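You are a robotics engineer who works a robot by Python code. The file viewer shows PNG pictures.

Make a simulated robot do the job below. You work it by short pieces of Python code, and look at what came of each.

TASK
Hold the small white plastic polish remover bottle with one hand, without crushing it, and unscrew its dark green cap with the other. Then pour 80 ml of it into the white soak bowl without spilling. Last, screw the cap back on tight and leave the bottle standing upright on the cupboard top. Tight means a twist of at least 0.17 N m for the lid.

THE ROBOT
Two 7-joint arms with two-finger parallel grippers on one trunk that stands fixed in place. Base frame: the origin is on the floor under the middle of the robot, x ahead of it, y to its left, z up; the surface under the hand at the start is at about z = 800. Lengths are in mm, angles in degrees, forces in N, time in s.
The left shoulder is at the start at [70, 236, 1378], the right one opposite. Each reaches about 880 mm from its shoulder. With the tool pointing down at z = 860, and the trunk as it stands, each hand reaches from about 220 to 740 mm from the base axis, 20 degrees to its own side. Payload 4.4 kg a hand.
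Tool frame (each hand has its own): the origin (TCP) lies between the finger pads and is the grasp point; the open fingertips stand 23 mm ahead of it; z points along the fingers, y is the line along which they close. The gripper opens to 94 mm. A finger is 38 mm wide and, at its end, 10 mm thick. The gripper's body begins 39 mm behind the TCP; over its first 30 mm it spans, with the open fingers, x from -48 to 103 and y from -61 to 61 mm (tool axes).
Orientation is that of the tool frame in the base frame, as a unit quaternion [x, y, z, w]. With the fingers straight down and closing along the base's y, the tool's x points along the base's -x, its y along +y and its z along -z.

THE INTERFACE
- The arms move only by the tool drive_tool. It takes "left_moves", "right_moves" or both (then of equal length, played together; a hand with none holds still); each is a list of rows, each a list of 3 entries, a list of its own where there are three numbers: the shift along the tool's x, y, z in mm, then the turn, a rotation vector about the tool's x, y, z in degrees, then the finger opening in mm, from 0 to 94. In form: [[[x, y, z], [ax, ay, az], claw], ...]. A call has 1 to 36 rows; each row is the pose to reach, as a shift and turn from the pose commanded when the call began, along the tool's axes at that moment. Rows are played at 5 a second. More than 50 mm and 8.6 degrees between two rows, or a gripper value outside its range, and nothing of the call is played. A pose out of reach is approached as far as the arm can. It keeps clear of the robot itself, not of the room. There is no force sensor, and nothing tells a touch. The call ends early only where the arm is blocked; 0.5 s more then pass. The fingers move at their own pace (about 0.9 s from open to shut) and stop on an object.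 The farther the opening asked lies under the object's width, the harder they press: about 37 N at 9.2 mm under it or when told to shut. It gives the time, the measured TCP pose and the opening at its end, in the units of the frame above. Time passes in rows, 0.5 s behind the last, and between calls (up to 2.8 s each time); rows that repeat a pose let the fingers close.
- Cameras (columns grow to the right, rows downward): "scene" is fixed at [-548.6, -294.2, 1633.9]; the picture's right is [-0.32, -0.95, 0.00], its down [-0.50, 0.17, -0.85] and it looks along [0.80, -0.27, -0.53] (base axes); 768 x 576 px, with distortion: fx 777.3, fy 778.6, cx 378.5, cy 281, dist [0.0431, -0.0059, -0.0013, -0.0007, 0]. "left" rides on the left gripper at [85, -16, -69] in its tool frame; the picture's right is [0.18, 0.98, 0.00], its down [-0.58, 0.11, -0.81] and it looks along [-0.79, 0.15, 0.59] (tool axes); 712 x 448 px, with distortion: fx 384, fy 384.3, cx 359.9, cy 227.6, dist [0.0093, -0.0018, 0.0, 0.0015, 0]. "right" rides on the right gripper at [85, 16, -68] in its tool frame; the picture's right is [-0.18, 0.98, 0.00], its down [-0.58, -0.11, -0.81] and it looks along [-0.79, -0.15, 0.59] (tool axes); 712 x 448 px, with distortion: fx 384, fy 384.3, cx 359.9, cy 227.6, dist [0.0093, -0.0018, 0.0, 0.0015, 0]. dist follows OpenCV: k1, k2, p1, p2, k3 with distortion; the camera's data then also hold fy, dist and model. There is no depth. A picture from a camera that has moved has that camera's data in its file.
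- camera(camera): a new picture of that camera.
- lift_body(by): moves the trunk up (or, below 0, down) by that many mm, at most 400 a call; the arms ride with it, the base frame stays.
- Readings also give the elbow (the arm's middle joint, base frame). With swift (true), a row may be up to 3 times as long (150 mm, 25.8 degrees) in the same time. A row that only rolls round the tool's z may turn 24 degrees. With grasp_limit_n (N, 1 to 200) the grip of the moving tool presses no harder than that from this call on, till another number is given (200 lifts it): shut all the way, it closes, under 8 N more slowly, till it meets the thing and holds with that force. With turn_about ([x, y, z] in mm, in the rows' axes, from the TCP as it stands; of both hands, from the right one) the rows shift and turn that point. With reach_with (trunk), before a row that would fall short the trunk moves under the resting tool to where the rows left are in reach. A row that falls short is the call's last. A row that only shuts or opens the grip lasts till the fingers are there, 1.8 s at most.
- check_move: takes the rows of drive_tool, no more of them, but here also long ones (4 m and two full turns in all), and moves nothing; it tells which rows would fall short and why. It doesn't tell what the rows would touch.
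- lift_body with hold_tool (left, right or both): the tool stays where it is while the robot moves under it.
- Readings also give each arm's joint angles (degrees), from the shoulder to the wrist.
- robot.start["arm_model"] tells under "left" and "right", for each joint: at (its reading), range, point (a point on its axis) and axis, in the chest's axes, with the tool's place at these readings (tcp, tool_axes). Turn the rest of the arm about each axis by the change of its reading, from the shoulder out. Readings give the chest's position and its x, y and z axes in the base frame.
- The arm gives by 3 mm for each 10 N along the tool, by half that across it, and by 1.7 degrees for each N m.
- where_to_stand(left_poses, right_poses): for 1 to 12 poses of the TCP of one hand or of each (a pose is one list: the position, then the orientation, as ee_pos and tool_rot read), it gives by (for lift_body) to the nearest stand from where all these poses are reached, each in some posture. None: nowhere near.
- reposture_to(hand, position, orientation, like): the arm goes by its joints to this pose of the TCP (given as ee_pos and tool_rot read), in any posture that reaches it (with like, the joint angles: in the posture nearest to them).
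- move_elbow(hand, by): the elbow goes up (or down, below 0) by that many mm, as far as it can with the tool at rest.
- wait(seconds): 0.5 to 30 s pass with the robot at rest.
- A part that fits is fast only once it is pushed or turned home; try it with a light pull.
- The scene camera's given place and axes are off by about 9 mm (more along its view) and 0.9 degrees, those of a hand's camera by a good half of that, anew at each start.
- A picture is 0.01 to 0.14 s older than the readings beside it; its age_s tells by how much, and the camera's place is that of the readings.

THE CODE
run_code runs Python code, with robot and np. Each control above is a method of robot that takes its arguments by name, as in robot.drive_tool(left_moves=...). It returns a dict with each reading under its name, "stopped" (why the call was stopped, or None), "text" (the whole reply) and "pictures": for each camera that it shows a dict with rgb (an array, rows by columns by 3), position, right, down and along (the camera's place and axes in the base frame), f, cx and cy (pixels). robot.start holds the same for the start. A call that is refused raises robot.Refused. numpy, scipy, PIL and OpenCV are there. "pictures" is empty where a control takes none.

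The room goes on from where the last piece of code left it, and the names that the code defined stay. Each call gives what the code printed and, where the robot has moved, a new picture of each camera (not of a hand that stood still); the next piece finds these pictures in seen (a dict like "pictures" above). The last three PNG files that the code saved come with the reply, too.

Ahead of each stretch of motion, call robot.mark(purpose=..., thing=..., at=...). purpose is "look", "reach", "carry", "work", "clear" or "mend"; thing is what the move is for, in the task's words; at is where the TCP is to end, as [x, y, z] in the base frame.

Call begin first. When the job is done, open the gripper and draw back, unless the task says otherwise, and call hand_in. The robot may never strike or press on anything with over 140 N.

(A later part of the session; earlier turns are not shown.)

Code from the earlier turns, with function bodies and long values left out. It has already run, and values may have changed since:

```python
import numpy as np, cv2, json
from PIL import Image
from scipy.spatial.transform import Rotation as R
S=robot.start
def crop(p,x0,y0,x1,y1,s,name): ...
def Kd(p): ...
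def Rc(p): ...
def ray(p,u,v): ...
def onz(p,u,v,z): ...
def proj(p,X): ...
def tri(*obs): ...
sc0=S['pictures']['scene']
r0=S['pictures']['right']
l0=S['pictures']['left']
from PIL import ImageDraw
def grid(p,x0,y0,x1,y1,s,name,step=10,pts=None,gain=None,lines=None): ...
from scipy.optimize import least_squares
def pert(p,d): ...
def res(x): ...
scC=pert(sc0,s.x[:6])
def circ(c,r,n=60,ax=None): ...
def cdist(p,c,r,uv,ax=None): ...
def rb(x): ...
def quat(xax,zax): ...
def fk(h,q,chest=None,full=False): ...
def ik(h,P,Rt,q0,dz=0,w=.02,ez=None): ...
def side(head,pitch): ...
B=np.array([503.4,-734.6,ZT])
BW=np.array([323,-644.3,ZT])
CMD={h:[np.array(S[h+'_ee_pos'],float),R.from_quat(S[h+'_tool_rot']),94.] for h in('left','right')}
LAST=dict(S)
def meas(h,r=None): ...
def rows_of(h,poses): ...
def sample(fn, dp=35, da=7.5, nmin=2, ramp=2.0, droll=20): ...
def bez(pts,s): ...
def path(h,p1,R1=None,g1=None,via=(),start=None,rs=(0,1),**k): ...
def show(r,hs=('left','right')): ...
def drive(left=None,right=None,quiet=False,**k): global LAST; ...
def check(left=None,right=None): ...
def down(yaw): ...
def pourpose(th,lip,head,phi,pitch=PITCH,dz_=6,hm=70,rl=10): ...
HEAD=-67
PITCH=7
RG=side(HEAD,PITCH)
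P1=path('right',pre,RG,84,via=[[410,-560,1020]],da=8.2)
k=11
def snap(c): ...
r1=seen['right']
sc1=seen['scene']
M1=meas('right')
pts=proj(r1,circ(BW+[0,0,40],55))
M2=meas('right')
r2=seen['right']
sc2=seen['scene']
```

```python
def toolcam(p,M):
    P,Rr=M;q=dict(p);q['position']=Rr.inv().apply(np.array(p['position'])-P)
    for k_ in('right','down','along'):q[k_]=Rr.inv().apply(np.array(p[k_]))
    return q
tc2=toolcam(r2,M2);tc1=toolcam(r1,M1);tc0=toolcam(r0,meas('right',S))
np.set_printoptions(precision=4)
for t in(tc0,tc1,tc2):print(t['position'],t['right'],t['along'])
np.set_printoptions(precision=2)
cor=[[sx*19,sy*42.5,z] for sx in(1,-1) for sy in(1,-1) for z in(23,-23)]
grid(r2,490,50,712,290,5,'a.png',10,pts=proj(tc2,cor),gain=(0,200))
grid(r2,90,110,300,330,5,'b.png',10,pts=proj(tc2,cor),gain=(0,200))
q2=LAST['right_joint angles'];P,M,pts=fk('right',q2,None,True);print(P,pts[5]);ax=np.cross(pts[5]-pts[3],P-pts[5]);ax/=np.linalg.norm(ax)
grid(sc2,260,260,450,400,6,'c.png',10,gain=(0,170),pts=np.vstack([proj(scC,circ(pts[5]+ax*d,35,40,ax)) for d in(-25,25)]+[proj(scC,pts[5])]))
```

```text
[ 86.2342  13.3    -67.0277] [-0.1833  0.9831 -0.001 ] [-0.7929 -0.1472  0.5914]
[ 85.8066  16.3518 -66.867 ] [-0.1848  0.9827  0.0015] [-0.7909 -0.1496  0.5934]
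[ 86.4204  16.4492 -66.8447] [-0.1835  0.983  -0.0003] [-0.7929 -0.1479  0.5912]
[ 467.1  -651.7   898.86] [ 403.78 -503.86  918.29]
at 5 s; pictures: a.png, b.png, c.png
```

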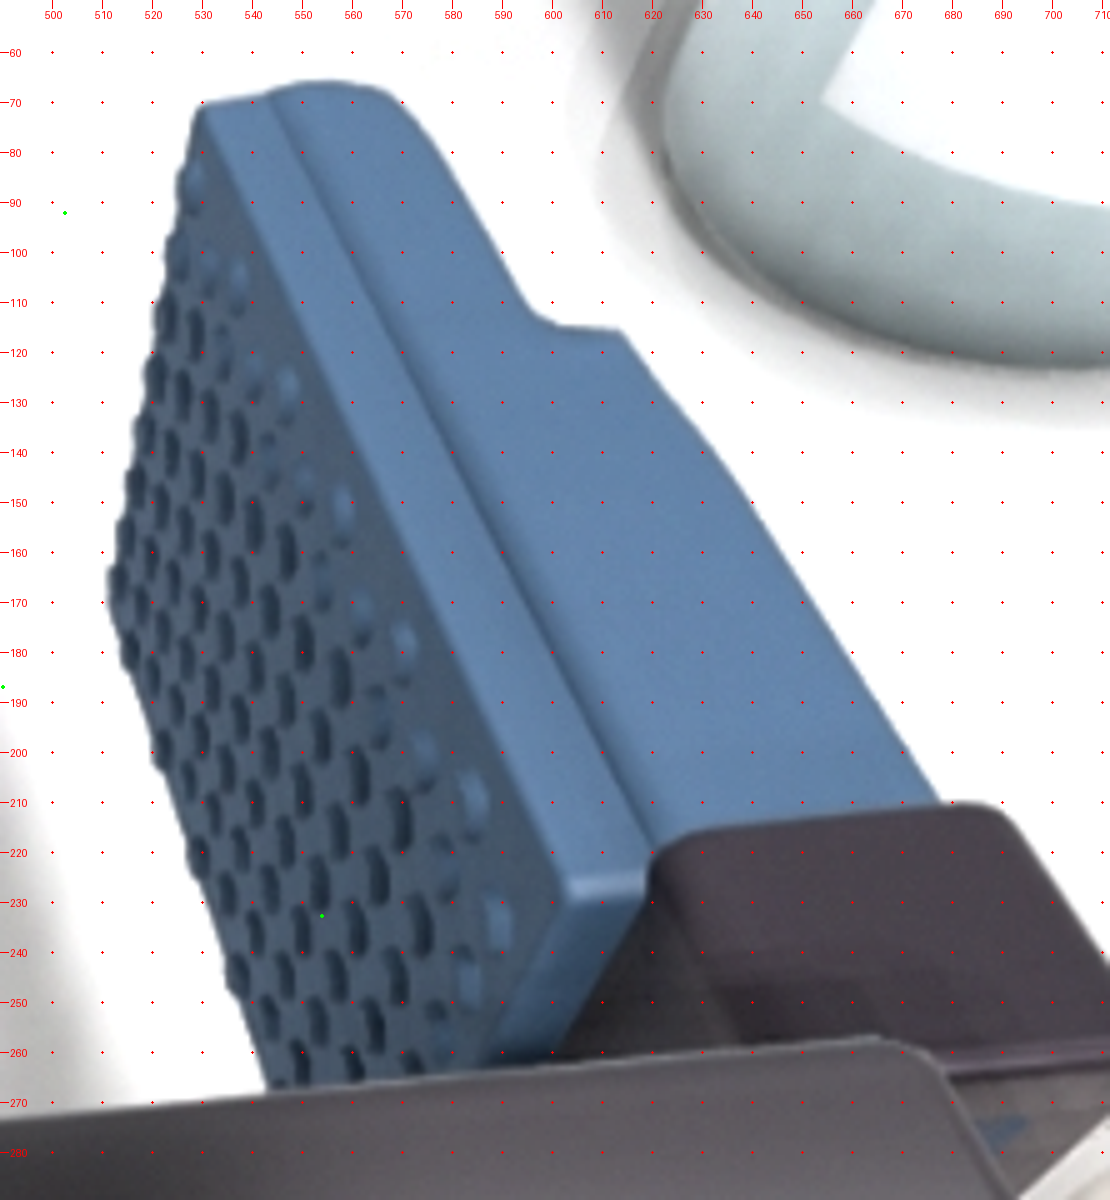

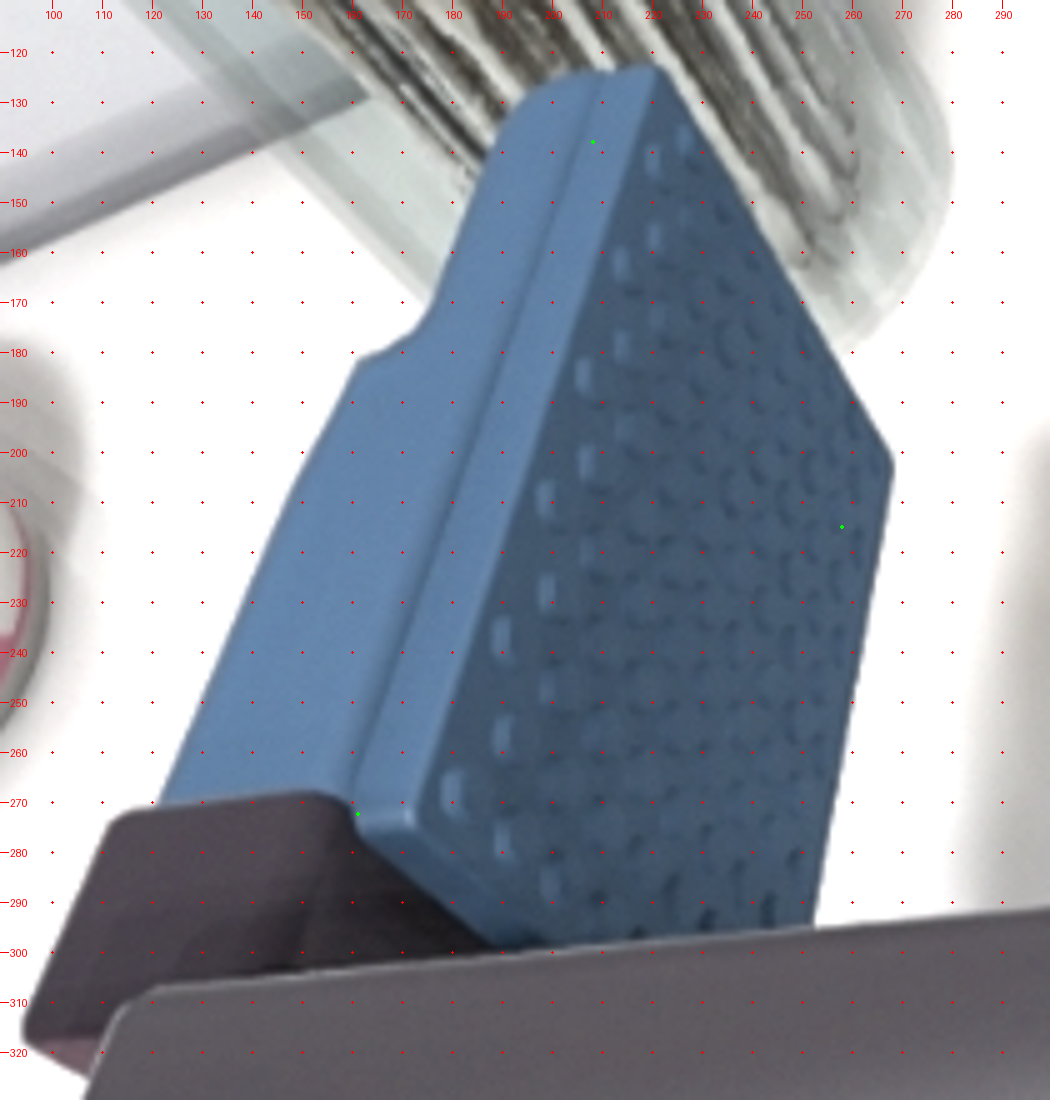

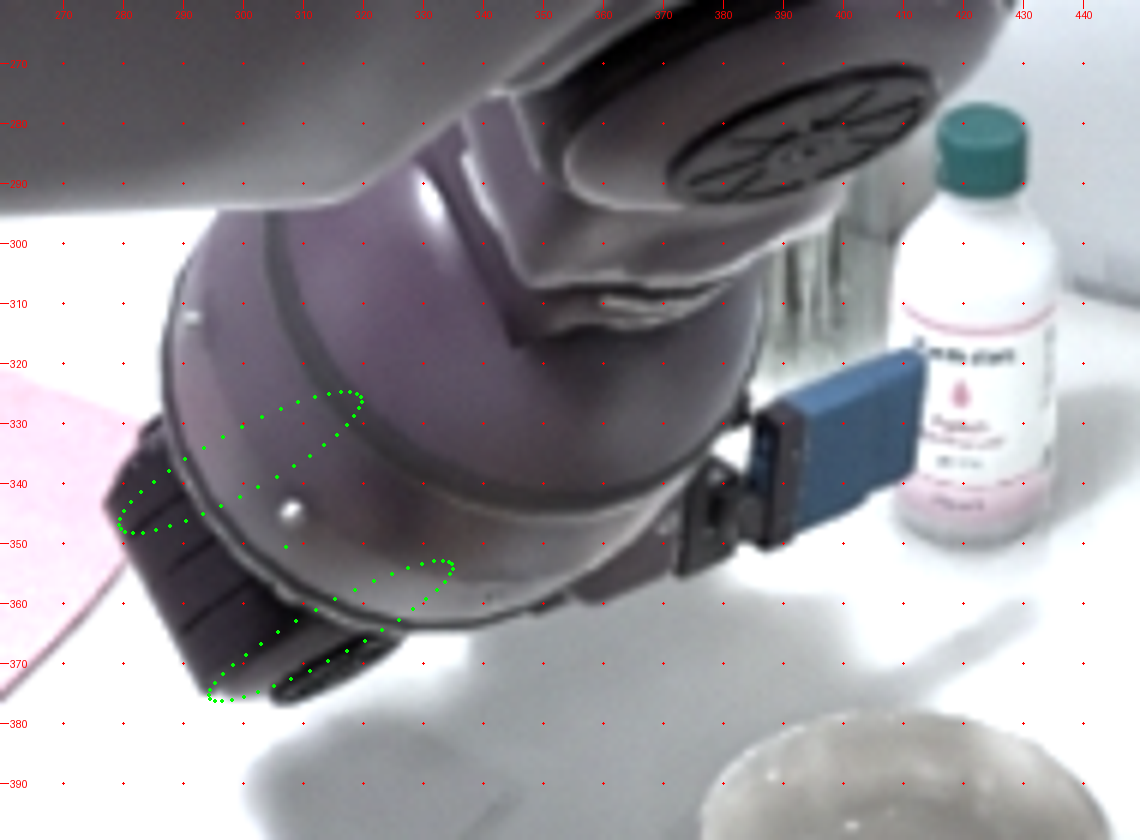

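```python
def nomcam(h):
    s_=1 if h=='right' else -1
    rt=np.array([-.1835*s_,.983,0]);al=np.array([-.7925,-.148*s_,.5916]);rt/=np.linalg.norm(rt);al-=rt*(al@rt);al/=np.linalg.norm(al)
    q={k_:v for k_,v in r0.items() if k_!='rgb'};q.update(position=np.array([85.,16*s_,-68 if s_>0 else -69]),right=rt,down=np.cross(al,rt),along=al);return q
NOM={h:nomcam(h) for h in('left','right')}
def handcam(tc,M,d=None,rgb=None):
    P,Rr=M
    if d is not None:P=P+d[:3];Rr=Rr*R.from_rotvec(np.radians(d[3:6]))
    q=dict(tc);q['position']=P+Rr.apply(tc['position'])
    for k_ in('right','down','along'):q[k_]=Rr.apply(tc[k_])
    if rgb is not None:q['rgb']=rgb
    return q
def bestM(p,M,h):
    # average of the pose reading and of the pose implied by the picture's data
    Rp=R.from_matrix(Rc(p)@Rc(NOM[h]).T);Pp=np.array(p['position'])-Rp.apply(NOM[h]['position'])
    return (Pp+M[0])/2,R.from_rotvec((Rp*M[1].inv()).as_rotvec()/2)*M[1]
Ms={'0':bestM(r0,meas('right',S),'right'),'1':bestM(r1,M1,'right'),'2':bestM(r2,M2,'right')}
def pdist(p,c,r,uv,ax=(0,0,1)):
    # distance of the pixel's ray hit from the circle, in px (smooth)
    ax=np.array(ax,float);c=np.array(c,float);K,d=Kd(p)
    uv=np.array(uv,float);out=[]
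    def F(uv):
        x=cv2.undistortPoints(uv[:,None,:],K,d)[:,0];rr_=np.c_[x,np.ones(len(x))]@Rc(p).T;o=np.array(p['position'])
        X=o+rr_*(((c-o)@ax)/(rr_@ax))[:,None];return np.linalg.norm(X-c,axis=1)-r
    f=F(uv);return f/np.hypot(F(uv+[1,0])-f,F(uv+[0,1])-f)
pf=[({'s':(195.3,306.3),'0':(496,181),'l':(71.5,64.7)},2),
({'s':(294.7,332.7),'0':(383.3,123)},3),({'s':(119.8,372.5),'0':(638,72.5)},2),({'s':(93.3,367.5),'0':(661.5,91)},0),
({'s':(86,375),'0':(677.5,77.5)},0),({'s':(298,370.5),'0':(389.5,44)},0.5),({'s':(325.5,278),'0':(336.3,201)},None),
({'s':(419.7,325.5),'0':(192,91.5),'1':(324.5,69.3),'2':(412.6,108.3)},None),
({'s':(328.3,299),'0':(335,173),'2':(56,250.7)},None),({'s':(257.7,286),'0':(419,201.5)},None),
({'1':(308.5,85.5),'2':(379.5,102)},None),({'1':(334,93),'2':(393.5,146)},None),({'1':(333,110.3),'2':(370.5,163)},None)]
c0={'s':sc0,'0':r0,'1':r1,'2':r2,'l':l0}
X0=[tri(*[(c0[k_],*uv) for k_,uv in f.items()])[0] for f,_ in pf]
ring={'s':[(410,311),(414,313.5),(422,315),(430,313.7),(434.5,311)],'0':[(167,106),(172,103.2),(180,102.4),(190,104.7),(200,110.3),(207,118.5),(209.7,124)],
 '1':[(300,34),(304.5,45),(305.7,57),(303.5,72),(297,85.5),(288,94),(278,98)],'2':[(324,68),(330,75),(340,80.2),(360,83),(380,81),(400,73.5),(415,62.5),(426,48.5)]}
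ctop={'s':[(423,276.6),(415.7,281),(431,281.5),(423,285)],'0':[(159,151),(165,160.5),(168,146.8)],'1':[(217,6.6),(205,14),(199,33),(202,45.5),(210,51.5),(220,45),(227.5,28)]}
cbot={'s':[(423,292.6),(417,291),(429,291.3)],'0':[(171,134.5),(165,137)],'1':[(252,38),(249,52),(242,61),(235,64),(249,24.5)]}
bbot={'s':[(421.5,352),(415,350.5),(428,350.5)],'1':[(361,92),(358,106),(350,115)],'2':[(390,187.2),(372,183),(410,182.5),(425,171)]}
rim={'s':[(375,400),(410,377.5),(445.7,401),(411,424.7),(390,382),(430,381.8),(390,420.3),(432,420.3)],'1':[(527,0),(517.5,22),(514.5,46),(517,69),(524,87),(635,127.5),(660,123),(685,113),(705,101.5)]}
flat={'s':[(410,408.5),(396.3,417),(424,417)],'1':[(640,5),(605,14.5),(584,38),(579.5,55),(585,71),(612,84.5),(640,77),(665,57),(672.3,35),(665,15)]}
names='zt bx by br hl hc rc hb rb wx wy wh wr fh fr pw pz pb pd'.split()
v0=[803,503,-738,24.5,81,135,12.8,118,23,325,-646,40,55,5,22,19,23,-23,0]
def unpack(x):
    v=dict(zip(names,x[36:36+len(names)]));tc=pert(NOM['right'],x[6:12])
    c={'s':pert(sc0,x[:6]),'l':pert(l0,x[12:18])}
    for i in range(3):c[str(i)]=handcam(tc,Ms[str(i)],x[18+6*i:24+6*i])
    return v,tc,c,x[36+len(names):].reshape(-1,3)
def res(x):
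    v,tc,c,X=unpack(x);zt=v['zt']
    o=list(x[:6]/np.array([4,4,7,.5,.5,.5]))+list(x[6:12]/np.array([3,3,4,.35,.35,.35]))+list(x[12:18]/np.array([3,3,4,.35,.35,.35]))
    o+=list(x[18:36]/np.tile([.8,.8,.8,.15,.15,.15],3))
    for (f,h),P in zip(pf,X):
        for k_,uv in f.items(): o+=list((proj(c[k_],P)[0]-uv)/.7)
        if h is not None:o.append((P[2]-zt-h)/1.5)
    for i in(7,10,11,12):o.append((np.hypot(X[i][0]-v['bx'],X[i][1]-v['by'])-v['br'])/.3)
    for D,cc,h,r_,w in((ring,'b',v['hl'],v['br'],.5),(ctop,'b',v['hc'],v['rc']-.3,.7),(cbot,'b',v['hb'],v['rc'],.7),(bbot,'b',1,v['rb'],1.2),(rim,'w',v['wh'],v['wr'],.8),(flat,'w',v['fh'],v['fr'],1)):
        for k_,uv in D.items():o+=list(pdist(c[k_],[v[cc+'x'],v[cc+'y'],zt+h],r_,uv)/w)
    o.append((v['br']-v['rb']-1.5)/1);o.append((v['fh']-5)/2)
    g=42.3+v['pd'];w=v['pw']
    for Pq,uv in(([w,-g,v['pz']],(221.5,122)),([-w,-g,v['pz']],(268.8,202)),([w,g,v['pz']],(529,70)),([-w,g,v['pz']],(511.5,169)),([w,-g,v['pb']],(171.8,276)),([w,g,v['pb']],(604,229))):
        o+=list((proj(tc,Pq)[0]-uv)/1.2)
    o+=[(v['pw']-18.7)/.7,(v['pz']-23)/.7,(v['pd']-.5)/1]
    return np.array(o)
s=least_squares(res,np.r_[np.zeros(36),v0,np.ravel(X0)],x_scale=1.)
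v,tcR,c,X=unpack(s.x);sd=np.sqrt(np.diag(np.linalg.inv(s.jac.T@s.jac)))
print(s.x[:36].reshape(6,6));print({k_:(round(a,1),round(b_,1)) for (k_,a),b_ in zip(v.items(),sd[36:])});print(s.cost,len(s.fun),tcR['position']);print(s.fun.round(1))
```

```text
[[-0.21 -3.54  4.03  0.6   0.21  0.19]
 [-4.93  3.61  2.61  0.23 -0.19  0.37]
 [ 0.86 -0.37  0.86  0.02  0.13  0.07]
 [ 0.04  0.13  0.27 -0.01 -0.02 -0.11]
 [ 0.47 -0.14 -0.05  0.08  0.1   0.01]
 [-0.63 -0.02 -0.28 -0.07 -0.02  0.11]]
{'zt': (np.float64(799.9), np.float64(2.3)), 'bx': (np.float64(507.0), np.float64(1.2)), 'by': (np.float64(-740.9), np.float64(1.5)), 'br': (np.float64(24.5), np.float64(0.3)), 'hl': (np.float64(79.6), np.float64(1.2)), 'hc': (np.float64(135.1), np.float64(1.3)), 'rc': (np.float64(12.6), np.float64(0.2)), 'hb': (np.float64(116.6), np.float64(1.3)), 'rb': (np.float64(22.9), np.float64(0.9)), 'wx': (np.float64(323.4), np.float64(1.1)), 'wy': (np.float64(-648.8), np.float64(1.2)), 'wh': (np.float64(40.6), np.float64(1.3)), 'wr': (np.float64(55.6), np.float64(0.4)), 'fh': (np.float64(6.7), np.float64(1.3)), 'fr': (np.float64(22.5), np.float64(0.2)), 'pw': (np.float64(18.3), np.float64(0.3)), 'pz': (np.float64(22.8), np.float64(0.6)), 'pb': (np.float64(-28.4), np.float64(0.9)), 'pd': (np.float64(0.7), np.float64(0.6))}
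30.4187656426857 214 [ 81.73  10.38 -69.37]
[-0.1 -0.9  0.6  1.2  0.4  0.4 -1.6  1.2  0.7  0.7 -0.5  1.   0.3 -0.1  0.2  0.1  0.4  0.2  0.1  0.2  0.3 -0.1 -0.1 -0.7  0.6 -0.2 -0.1  0.5  0.7  0.1 -0.8
 -0.  -0.3 -0.4 -0.1  0.7 -0.1  0.9 -0.3  0.5  0.1 -0.   0.5  0.1  0.4  0.1  0.2  0.2 -0.5  0.4 -0.4 -0.   0.6  0.2 -0.6  0.2 -0.2 -0.5  0.6 -0.9  0.5 -0.1
 -1.  -0.7 -0.1 -0.5 -0.1 -0.  -0.   0.  -0.   0.  -0.1 -0.1  0.  -0.3  0.6  0.  -0.3 -0.4 -0.2  0.8  0.  -0.4 -0.2 -0.3  0.2  0.1  0.1  0.1  0.6  0.1 -0.2
 -0.3  0.8  0.3 -0.2 -0.5 -0.2  0.5  0.3 -0.1 -0.  -0.  -0.  -0.   0.4  0.3  0.  -0.3 -0.3 -0.6  0.   0.1 -0.   0.  -0.6  0.4  0.  -0.7 -0.7  0.5  1.3  0.9
  0.7 -0.6  0.6  0.6 -0.6  0.  -0.2 -1.1  0.2 -0.1  0.5  1.2  1.4  0.5 -0.7  0.1  0.9 -0.1 -0.4 -1.2 -0.9 -1.7  0.2 -0.9 -0.6 -0.3  0.   0.6 -0.4 -0.1  0.2
  1.1  0.7  0.7  0.3  0.4 -0.7  0.8  0.8 -0.3 -0.7 -0.2  0.2 -0.2  0.6 -0.7 -0.2 -0.3  0.4  0.2 -0.4 -1.4  0.3  0.1  0.6  1.2 -0.7  0.7  0.1 -0.7 -0.9 -0.5
 -0.3  0.1 -0.  -0.6  0.  -0.1  0.4 -1.1  0.1  0.4  0.8  0.   0.8  0.2  0.1 -0.  -0.3 -0.1 -0.2 -0.1  0.3 -0.3 -0.5  0.   0.3 -0.5 -0.2  0.2]
at 5 s; pictures: none, as the robot has not moved
```

```python
ZT=800.;B=np.array([507,-740.9,ZT]);BW=np.array([323.4,-648.8,ZT]);scC=c['s']
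zh=np.array([np.cos(np.radians(HEAD)),np.sin(np.radians(HEAD)),0])
PG=B+[0,0,58]-8*zh+[-.4,-.2,0]
robot.mark(purpose='reach',thing='polish remover bottle',at=PG.round(0).tolist())
P2=path('right',PG,RG,72,via=[PG-45*zh+[0,0,6]],dp=24);print(len(P2),PG)
r=drive(right=P2)
r3=snap('right');M3=meas('right')
p3=handcam(tcR,bestM(r3,M3,'right'),rgb=r3['rgb'])
pts=np.vstack([proj(p3,circ(B+[0,0,h],24.5,120)) for h in(79.6,)])
grid(p3,150,0,600,300,2.6,'a.png',20,pts=pts)
```

```text
6 [ 503.47 -733.74  858.  ]
t 6.4 stopped None chest [29.0, 0.6, 1350.3]
right [ 503.8 -734.6  858.2] [0.623, -0.416, 0.552, 0.365] gap 72.2 q [31.5, 51.8, -81.5, 40.2, -11.9, -62.4, -33.7] elb [237.2, -505.1, 1146.2]
   err pos [ 0.33 -0.86  0.2 ] rot(tool) [-0.21 -0.09  0.28]
at 6 s; pictures: scene, right, a.png
```

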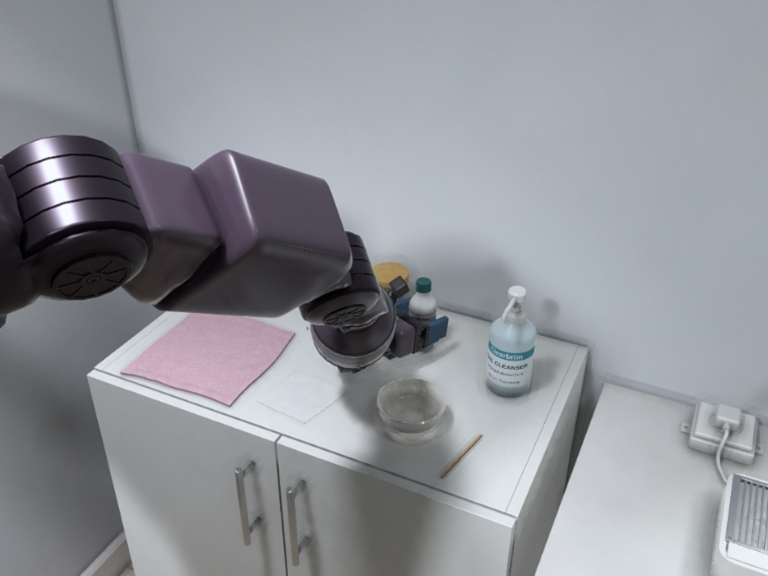

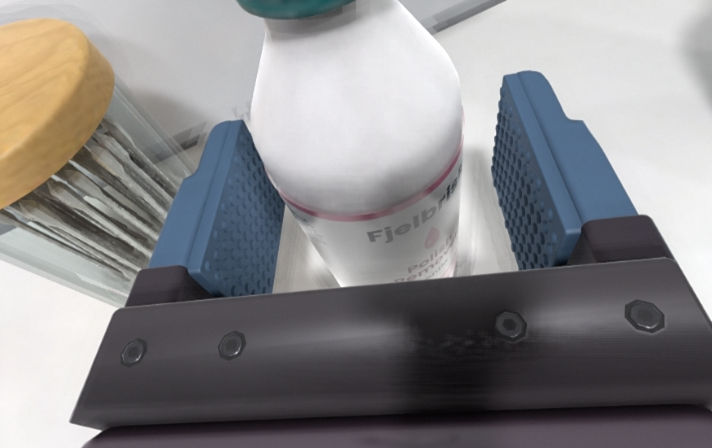

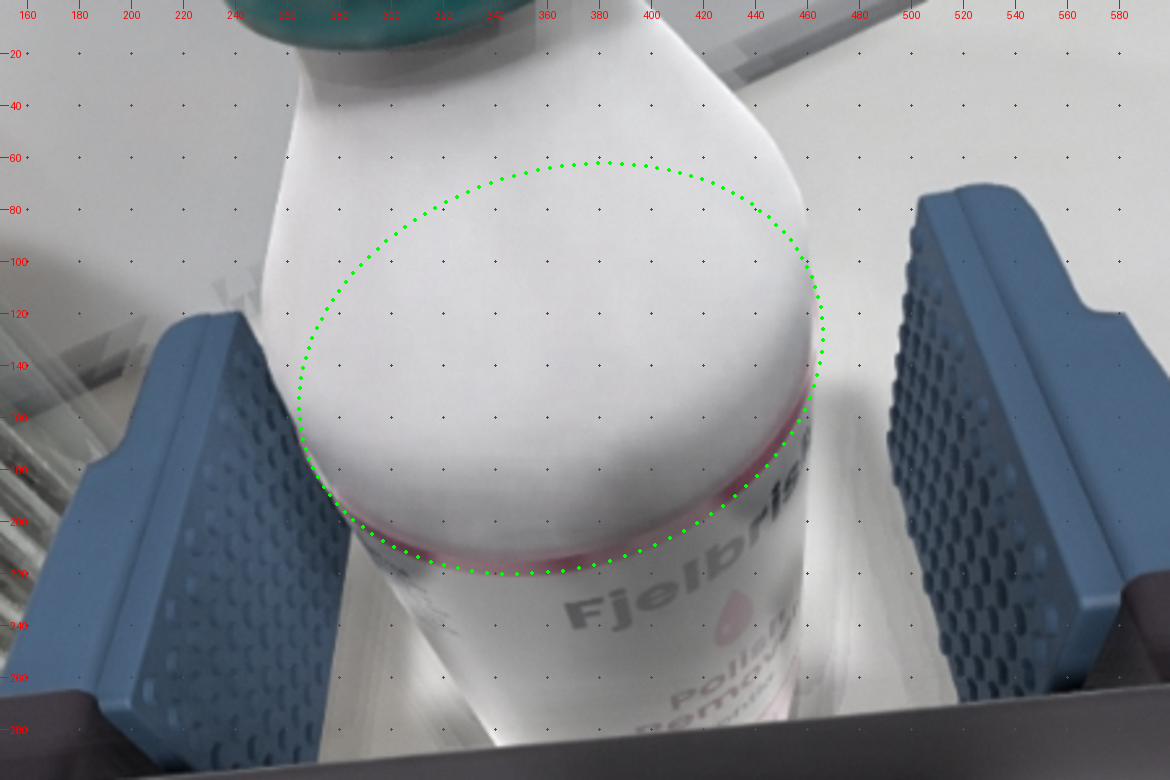

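```python
r=drive(right=[(PG,RG,0)],grasp_limit_n=12)
r4=snap('right');M4=meas('right')
print(r['text'])
```

```text
t 8.8 stopped None chest [29.0, 0.5, 1350.3]
right [ 504.3 -733.5  858.8] [0.624, -0.415, 0.553, 0.364] gap 46.6 q [31.4, 51.9, -81.5, 40.4, -11.9, -62.4, -33.7] elb [237.2, -505.1, 1146.2]
   err pos [0.83 0.24 0.8 ] rot(tool) [ 0.02 -0.08  0.27]
t: 8.8
left_ee_pos: [525.8, -66.0, 1166.2]
left_tool_rot: [-0.001, 1.0, -0.001, 0.001]
left_finger_gap: 94.1
left_joint angles: [107.1, 25.7, -104.5, 91.5, -69.3, 61.2, -102.2]
left_elbow: [432.3, 230.2, 1481.7]
right_ee_pos: [504.3, -733.5, 858.8]
right_tool_rot: [0.624, -0.415, 0.553, 0.364]
right_finger_gap: 46.6
right_joint angles: [31.4, 51.9, -81.5, 40.4, -11.9, -62.4, -33.7]
right_elbow: [237.2, -505.1, 1146.2]
right joints allow a turn about the tool's z of: [220.0, -150.0]
trunk travel left (down, up): [-358.0, 30.0]
chest position: [29.0, 0.5, 1350.3]
chest axes: [[1.0, 0.0, 0.0017], [0.0, 1.0, 0.0], [-0.0017, 0.0, 1.0]]
at 9 s; pictures: scene, right
```

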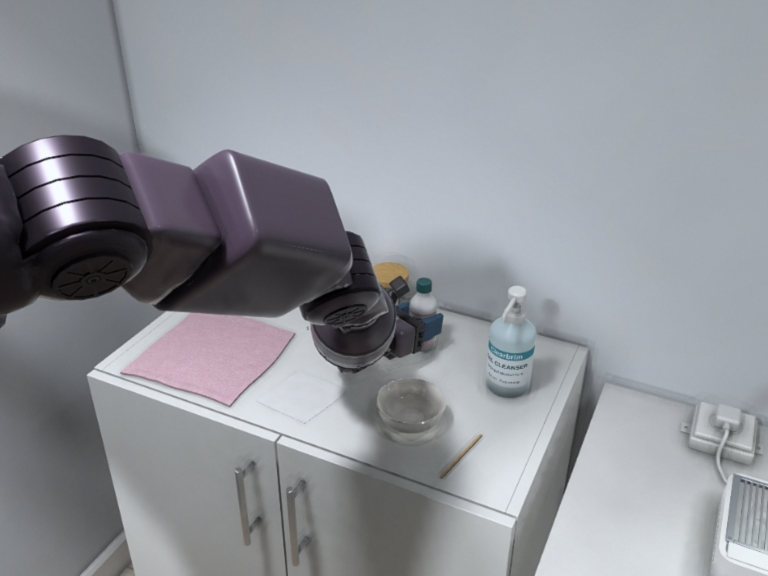

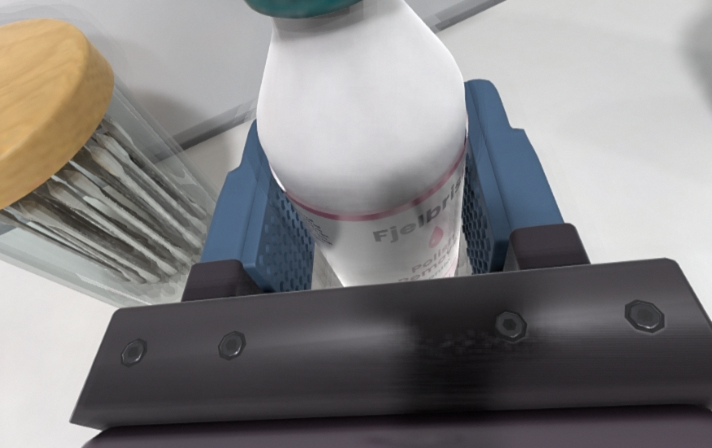

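```python
grid(r4,220,0,500,300,4,'a.png',10)
# bottle frame relative to right tool (commanded pose at grasp)
OFF=RG.inv().apply(B-PG);AXB=RG.inv().apply([0,0,1]);print(OFF,AXB)
def pourpose(th,lip,head,phi,sg=1,hm=133,rl=10):
    R0=side(head,PITCH);a=np.radians(head-sg*phi);ax=np.array([np.cos(a),np.sin(a),0]);d=sg*np.array([-ax[1],ax[0],0])
    Q=R.from_rotvec(-sg*ax*np.radians(th));off=R0.apply(OFF)+[0,0,hm]+rl*d
    return lip-Q.apply(off),Q*R0,d
ims=[]
for sg in(1,-1):
  row=[]
  for phi in(0,25,50):
    im=Image.fromarray(r4['rgb']).convert('RGB');d_=ImageDraw.Draw(im)
    for th,col in((68,'red'),(88,'blue')):
        _,_,d=pourpose(th,BW,-60,phi,sg)
        p,Rr,d=pourpose(th,BW+[0,0,70 if th>80 else 85]-d*12,-60,phi,sg);cam=handcam(tcR,(p,Rr))
        for h,rr_ in((25,42),(40.6,55.6),(6.7,22.5)):
            for u,v_ in proj(cam,circ(BW+[0,0,h],rr_,120 if h==25 else 40)):
                if abs(u)<3000 and abs(v_)<3000:d_.ellipse([u-2,v_-2,u+2,v_+2],fill=col)
    d_.text((10,430),f'sg {sg} phi {phi}',fill='white');row.append(np.array(im))
  ims.append(np.hstack(row))
Image.fromarray(np.vstack(ims)).resize((1600,671)).save('b.png')
```

```text
[-56.6   -0.45  14.98] [ 0.99  0.   -0.12]
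at 9 s; pictures: a.png, b.png
```

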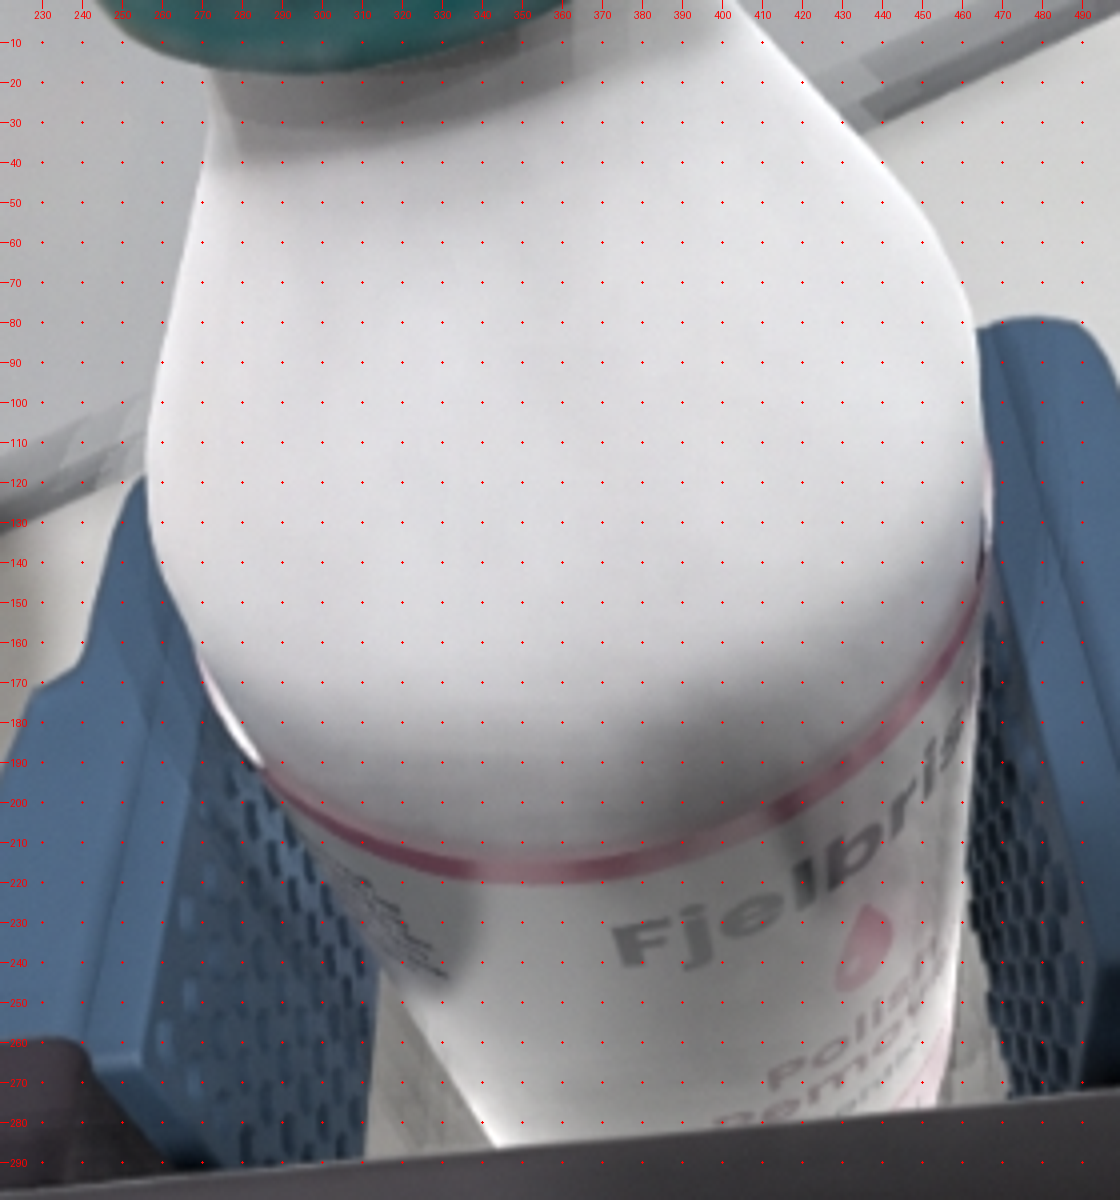

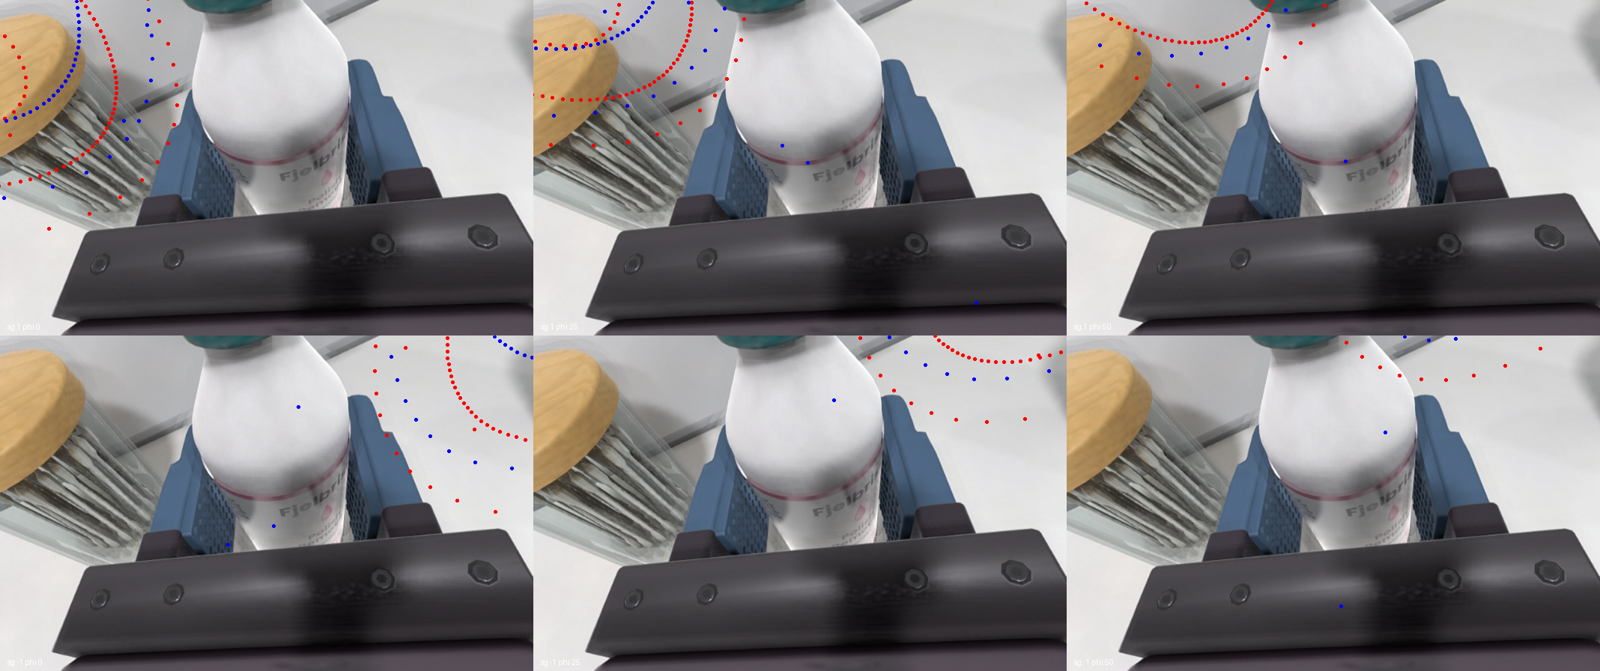

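```python
OFF=np.array([-56.6,0,15.0])
U=np.array([480,-200,900.]);RU=side(10,PITCH);PU=U-RU.apply(OFF)
PR=path('right',PU,RU,0,via=[PG+[-5,10,110],PG+[-60,160,130],PU+[-20,-130,0]],rs=(0.1,1),dp=42,ramp=3)
YAW0=112
PL=path('left',U+[0,0,192],down(YAW0),44,via=[[500,-150,1150]],dp=20,da=6)
PL=[tuple(CMD['left'])]*(len(PR)-len(PL))+PL
print(len(PR),len(PL))
for p,Rr,g in PR[:8]:print((p+Rr.apply(OFF)).round(0))
check(left=PL,right=PR)
```

```text
17 17
[ 506. -740.  810.]
[ 503. -733.  831.]
[ 498. -715.  856.]
[ 491. -684.  877.]
[ 484. -646.  892.]
[ 478. -605.  901.]
[ 474. -564.  906.]
[ 470. -522.  908.]
every row is in reach
at 9 s; pictures: scene
```

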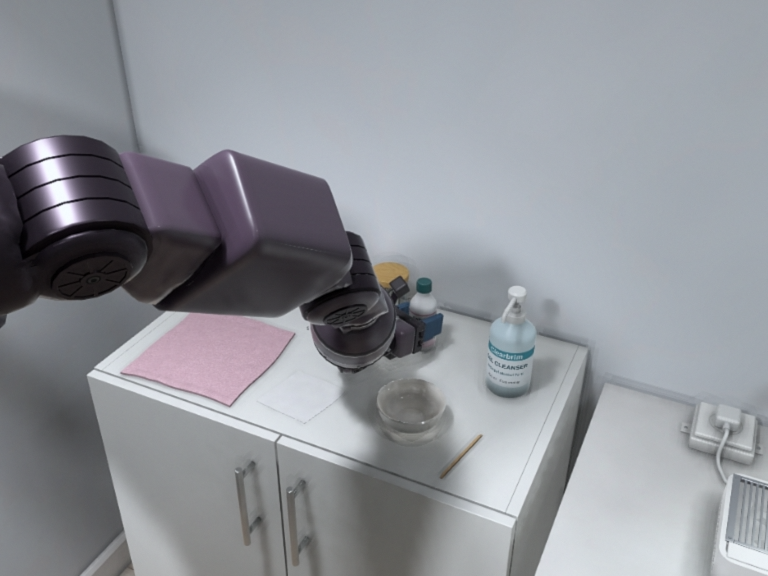

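```python
robot.mark(purpose='carry',thing='polish remover bottle',at=PU.round(0).tolist())
r=drive(left=PL,right=PR)
l1=snap('left');ML1=meas('left');r5=snap('right');M5=meas('right');CL1=tuple(CMD['left']);CR1=tuple(CMD['right'])
print(r['text'])
```

```text
t 13.0 stopped None chest [28.5, -0.4, 1349.5]
left [ 479.3 -199.4 1092.3] [0.56, 0.828, -0.001, -0.002] gap 47.9 q [99.6, 4.6, -98.6, 75.0, -76.6, 65.1, -162.5] elb [424.2, 114.4, 1394.5]
   err pos [-0.7  0.6  0.3] rot(tool) [0.22 0.13 0.14]
right [ 473.8 -201.8  958.6] [0.747, 0.066, 0.659, -0.056] gap 0.1 q [41.2, 54.2, -97.2, 112.7, -52.1, -73.7, -58.7] elb [270.0, -506.6, 1182.5]
   err pos [ 1.67 -0.41  0.59] rot(tool) [-0.09 -0.18 -0.18]
t: 13.0
left_ee_pos: [479.3, -199.4, 1092.3]
left_tool_rot: [0.56, 0.828, -0.001, -0.002]
left_finger_gap: 47.9
left_joint angles: [99.6, 4.6, -98.6, 75.0, -76.6, 65.1, -162.5]
left_elbow: [424.2, 114.4, 1394.5]
right_ee_pos: [473.8, -201.8, 958.6]
right_tool_rot: [0.747, 0.066, 0.659, -0.056]
right_finger_gap: 0.1
right_joint angles: [41.2, 54.2, -97.2, 112.7, -52.1, -73.7, -58.7]
right_elbow: [270.0, -506.6, 1182.5]
left joints allow a turn about the tool's z of: [10.0, -160.0]
right joints allow a turn about the tool's z of: [360.0, -140.0]
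trunk travel left (down, up): [-358.0, 30.0]
chest position: [28.5, -0.4, 1349.5]
chest axes: [[1.0, 0.0, 0.0017], [0.0, 1.0, 0.0001], [-0.0017, -0.0001, 1.0]]
at 13 s; pictures: scene, right, left
```

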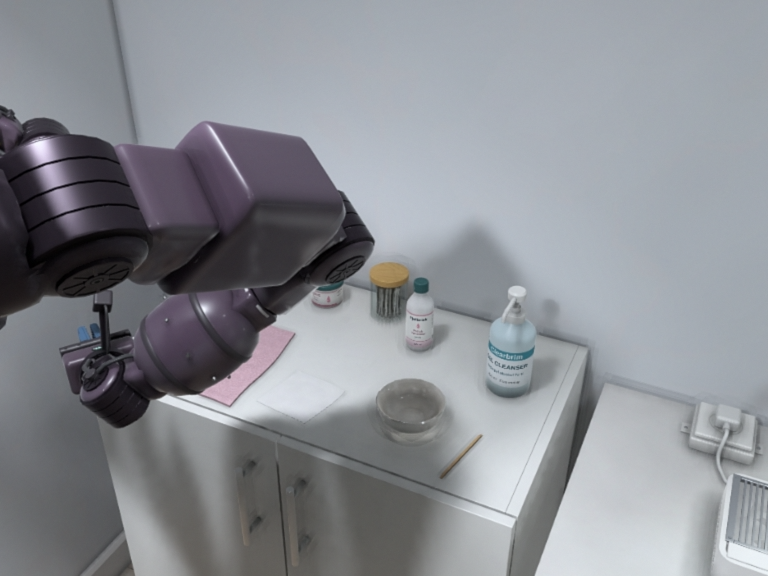

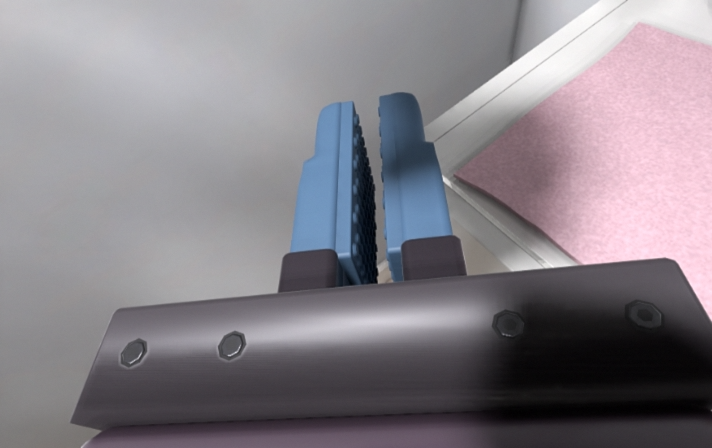

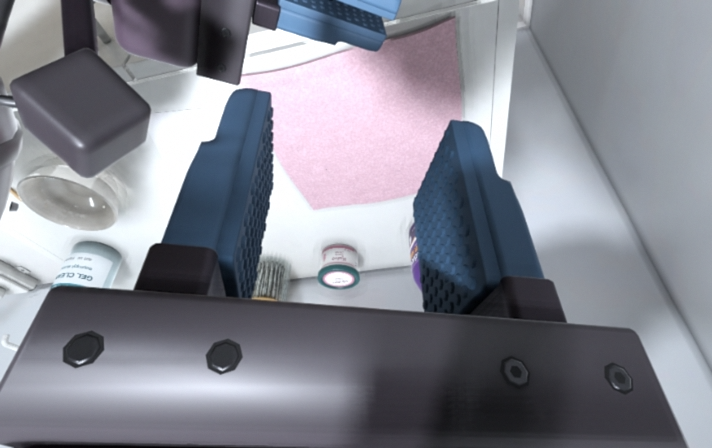

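```python
a=seen['right'];sc5=seen['scene'];b_=snap('right')
print(r5['age_s'],a['age_s'],b_['age_s'])
im=np.hstack([np.array(grid(x,260,70,480,300,2.4,None,20)) for x in(r5,a,b_)]);Image.fromarray(im).save('a.png')
im=np.hstack([np.array(grid(x,395,268,455,362,9,None,10)) for x in(sc0,sc1,sc5)]);Image.fromarray(im).save('b.png')
print([x[2] for x in PR]);print([round(x[2],1) for x in PL]);print(CMD)
```

```text
0.129 0.129 0.129
[0.0, 0.0, 0.0, 0.0, 0.0, 0.0, 0.0, 0.0, 0.0, 0.0, 0.0, 0.0, 0.0, 0.0, 0.0, 0.0, 0.0]
[94.0, 94.0, 94.0, 92.6, 89.4, 85.3, 81.2, 77.2, 73.1, 69.0, 64.9, 60.8, 56.8, 52.7, 48.6, 45.4, 44.0]
{'left': [array([ 480., -200., 1092.]), Rotation.from_matrix(array([[-0.37,  0.93, -0.  ],
                            [ 0.93,  0.37,  0.  ],
                            [ 0.  ,  0.  , -1.  ]])), 44.0], 'right': [array([ 472.13, -201.39,  958.01]), Rotation.from_matrix(array([[ 0.12,  0.17,  0.98],
                            [ 0.02, -0.98,  0.17],
                            [ 0.99,  0.  , -0.12]])), 0.0]}
at 13 s; pictures: a.png, b.png
```

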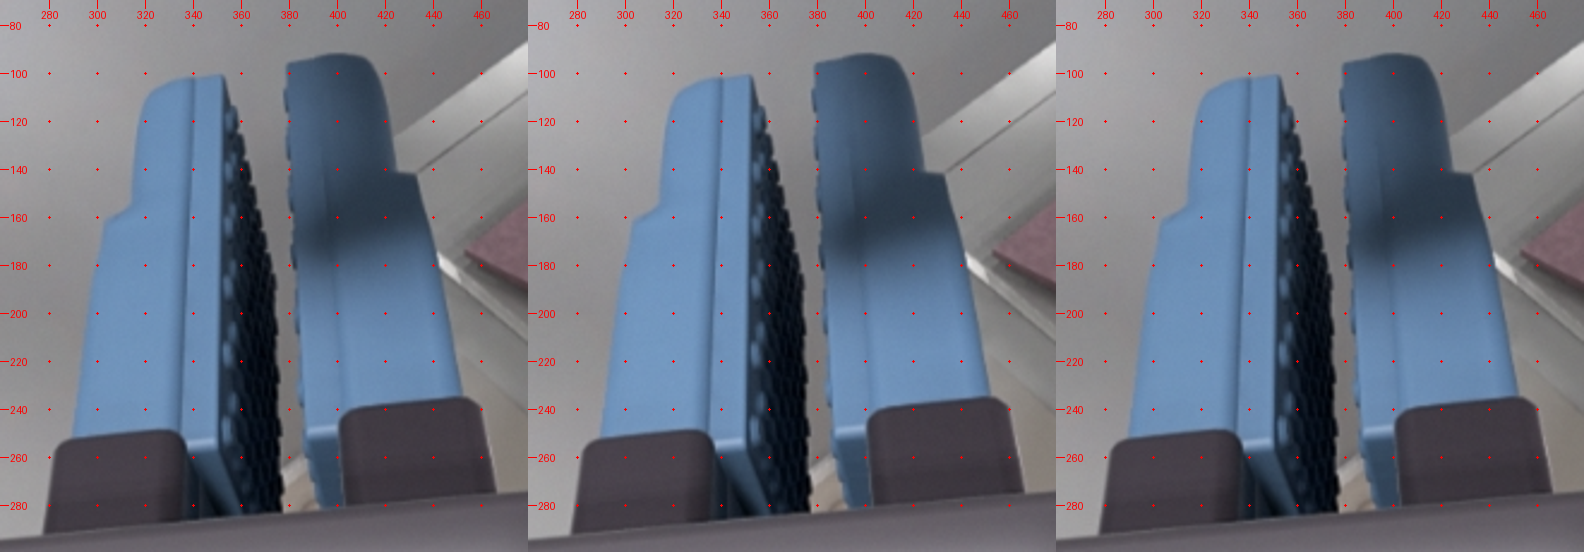

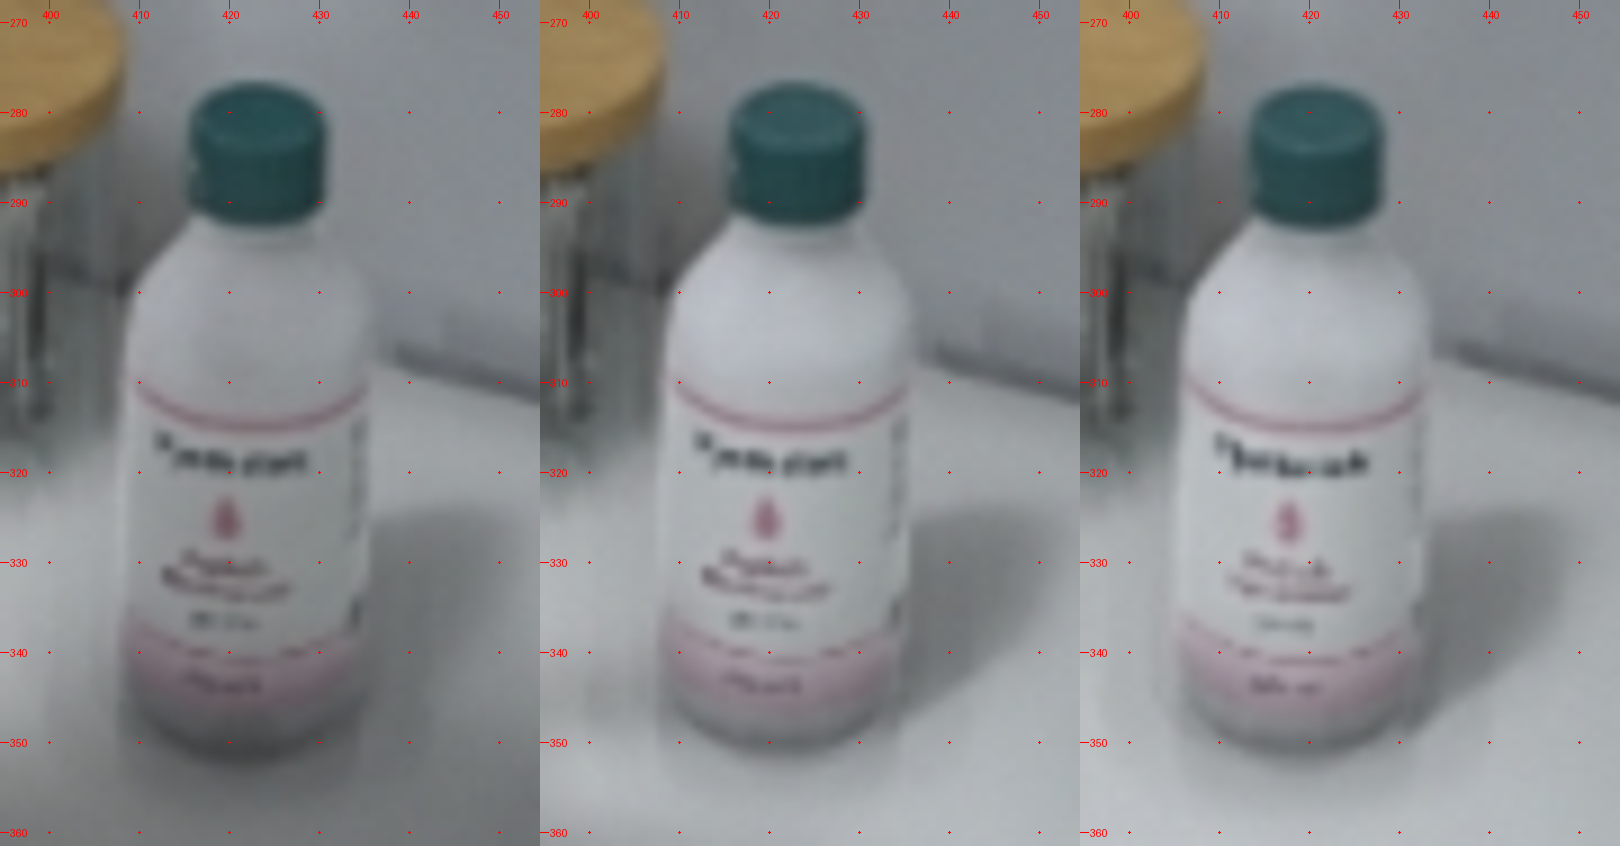

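```python
ims=[]
for i in range(4):
    r=robot.wait(seconds=0.5);LAST=r;p=snap('right');ims.append(np.array(grid(p,280,70,480,300,2,None,20)))
    print(r['t'],r['left_finger_gap'],r['right_finger_gap'],p['age_s'],r['left_ee_pos'],r['right_ee_pos'])
Image.fromarray(np.hstack(ims)).save('a.png')
```

```text
13.5 43.6 0.1 0.139 [479.5, -199.2, 1092.5] [473.9, -201.6, 958.6]
14.0 43.6 0.1 0.117 [479.5, -199.2, 1092.5] [473.8, -201.6, 958.6]
14.5 43.6 0.1 0.127 [479.5, -199.2, 1092.5] [473.8, -201.6, 958.6]
15.1 43.6 0.1 0.138 [479.5, -199.2, 1092.5] [473.8, -201.7, 958.6]
at 15 s; pictures: scene, left, a.png
```

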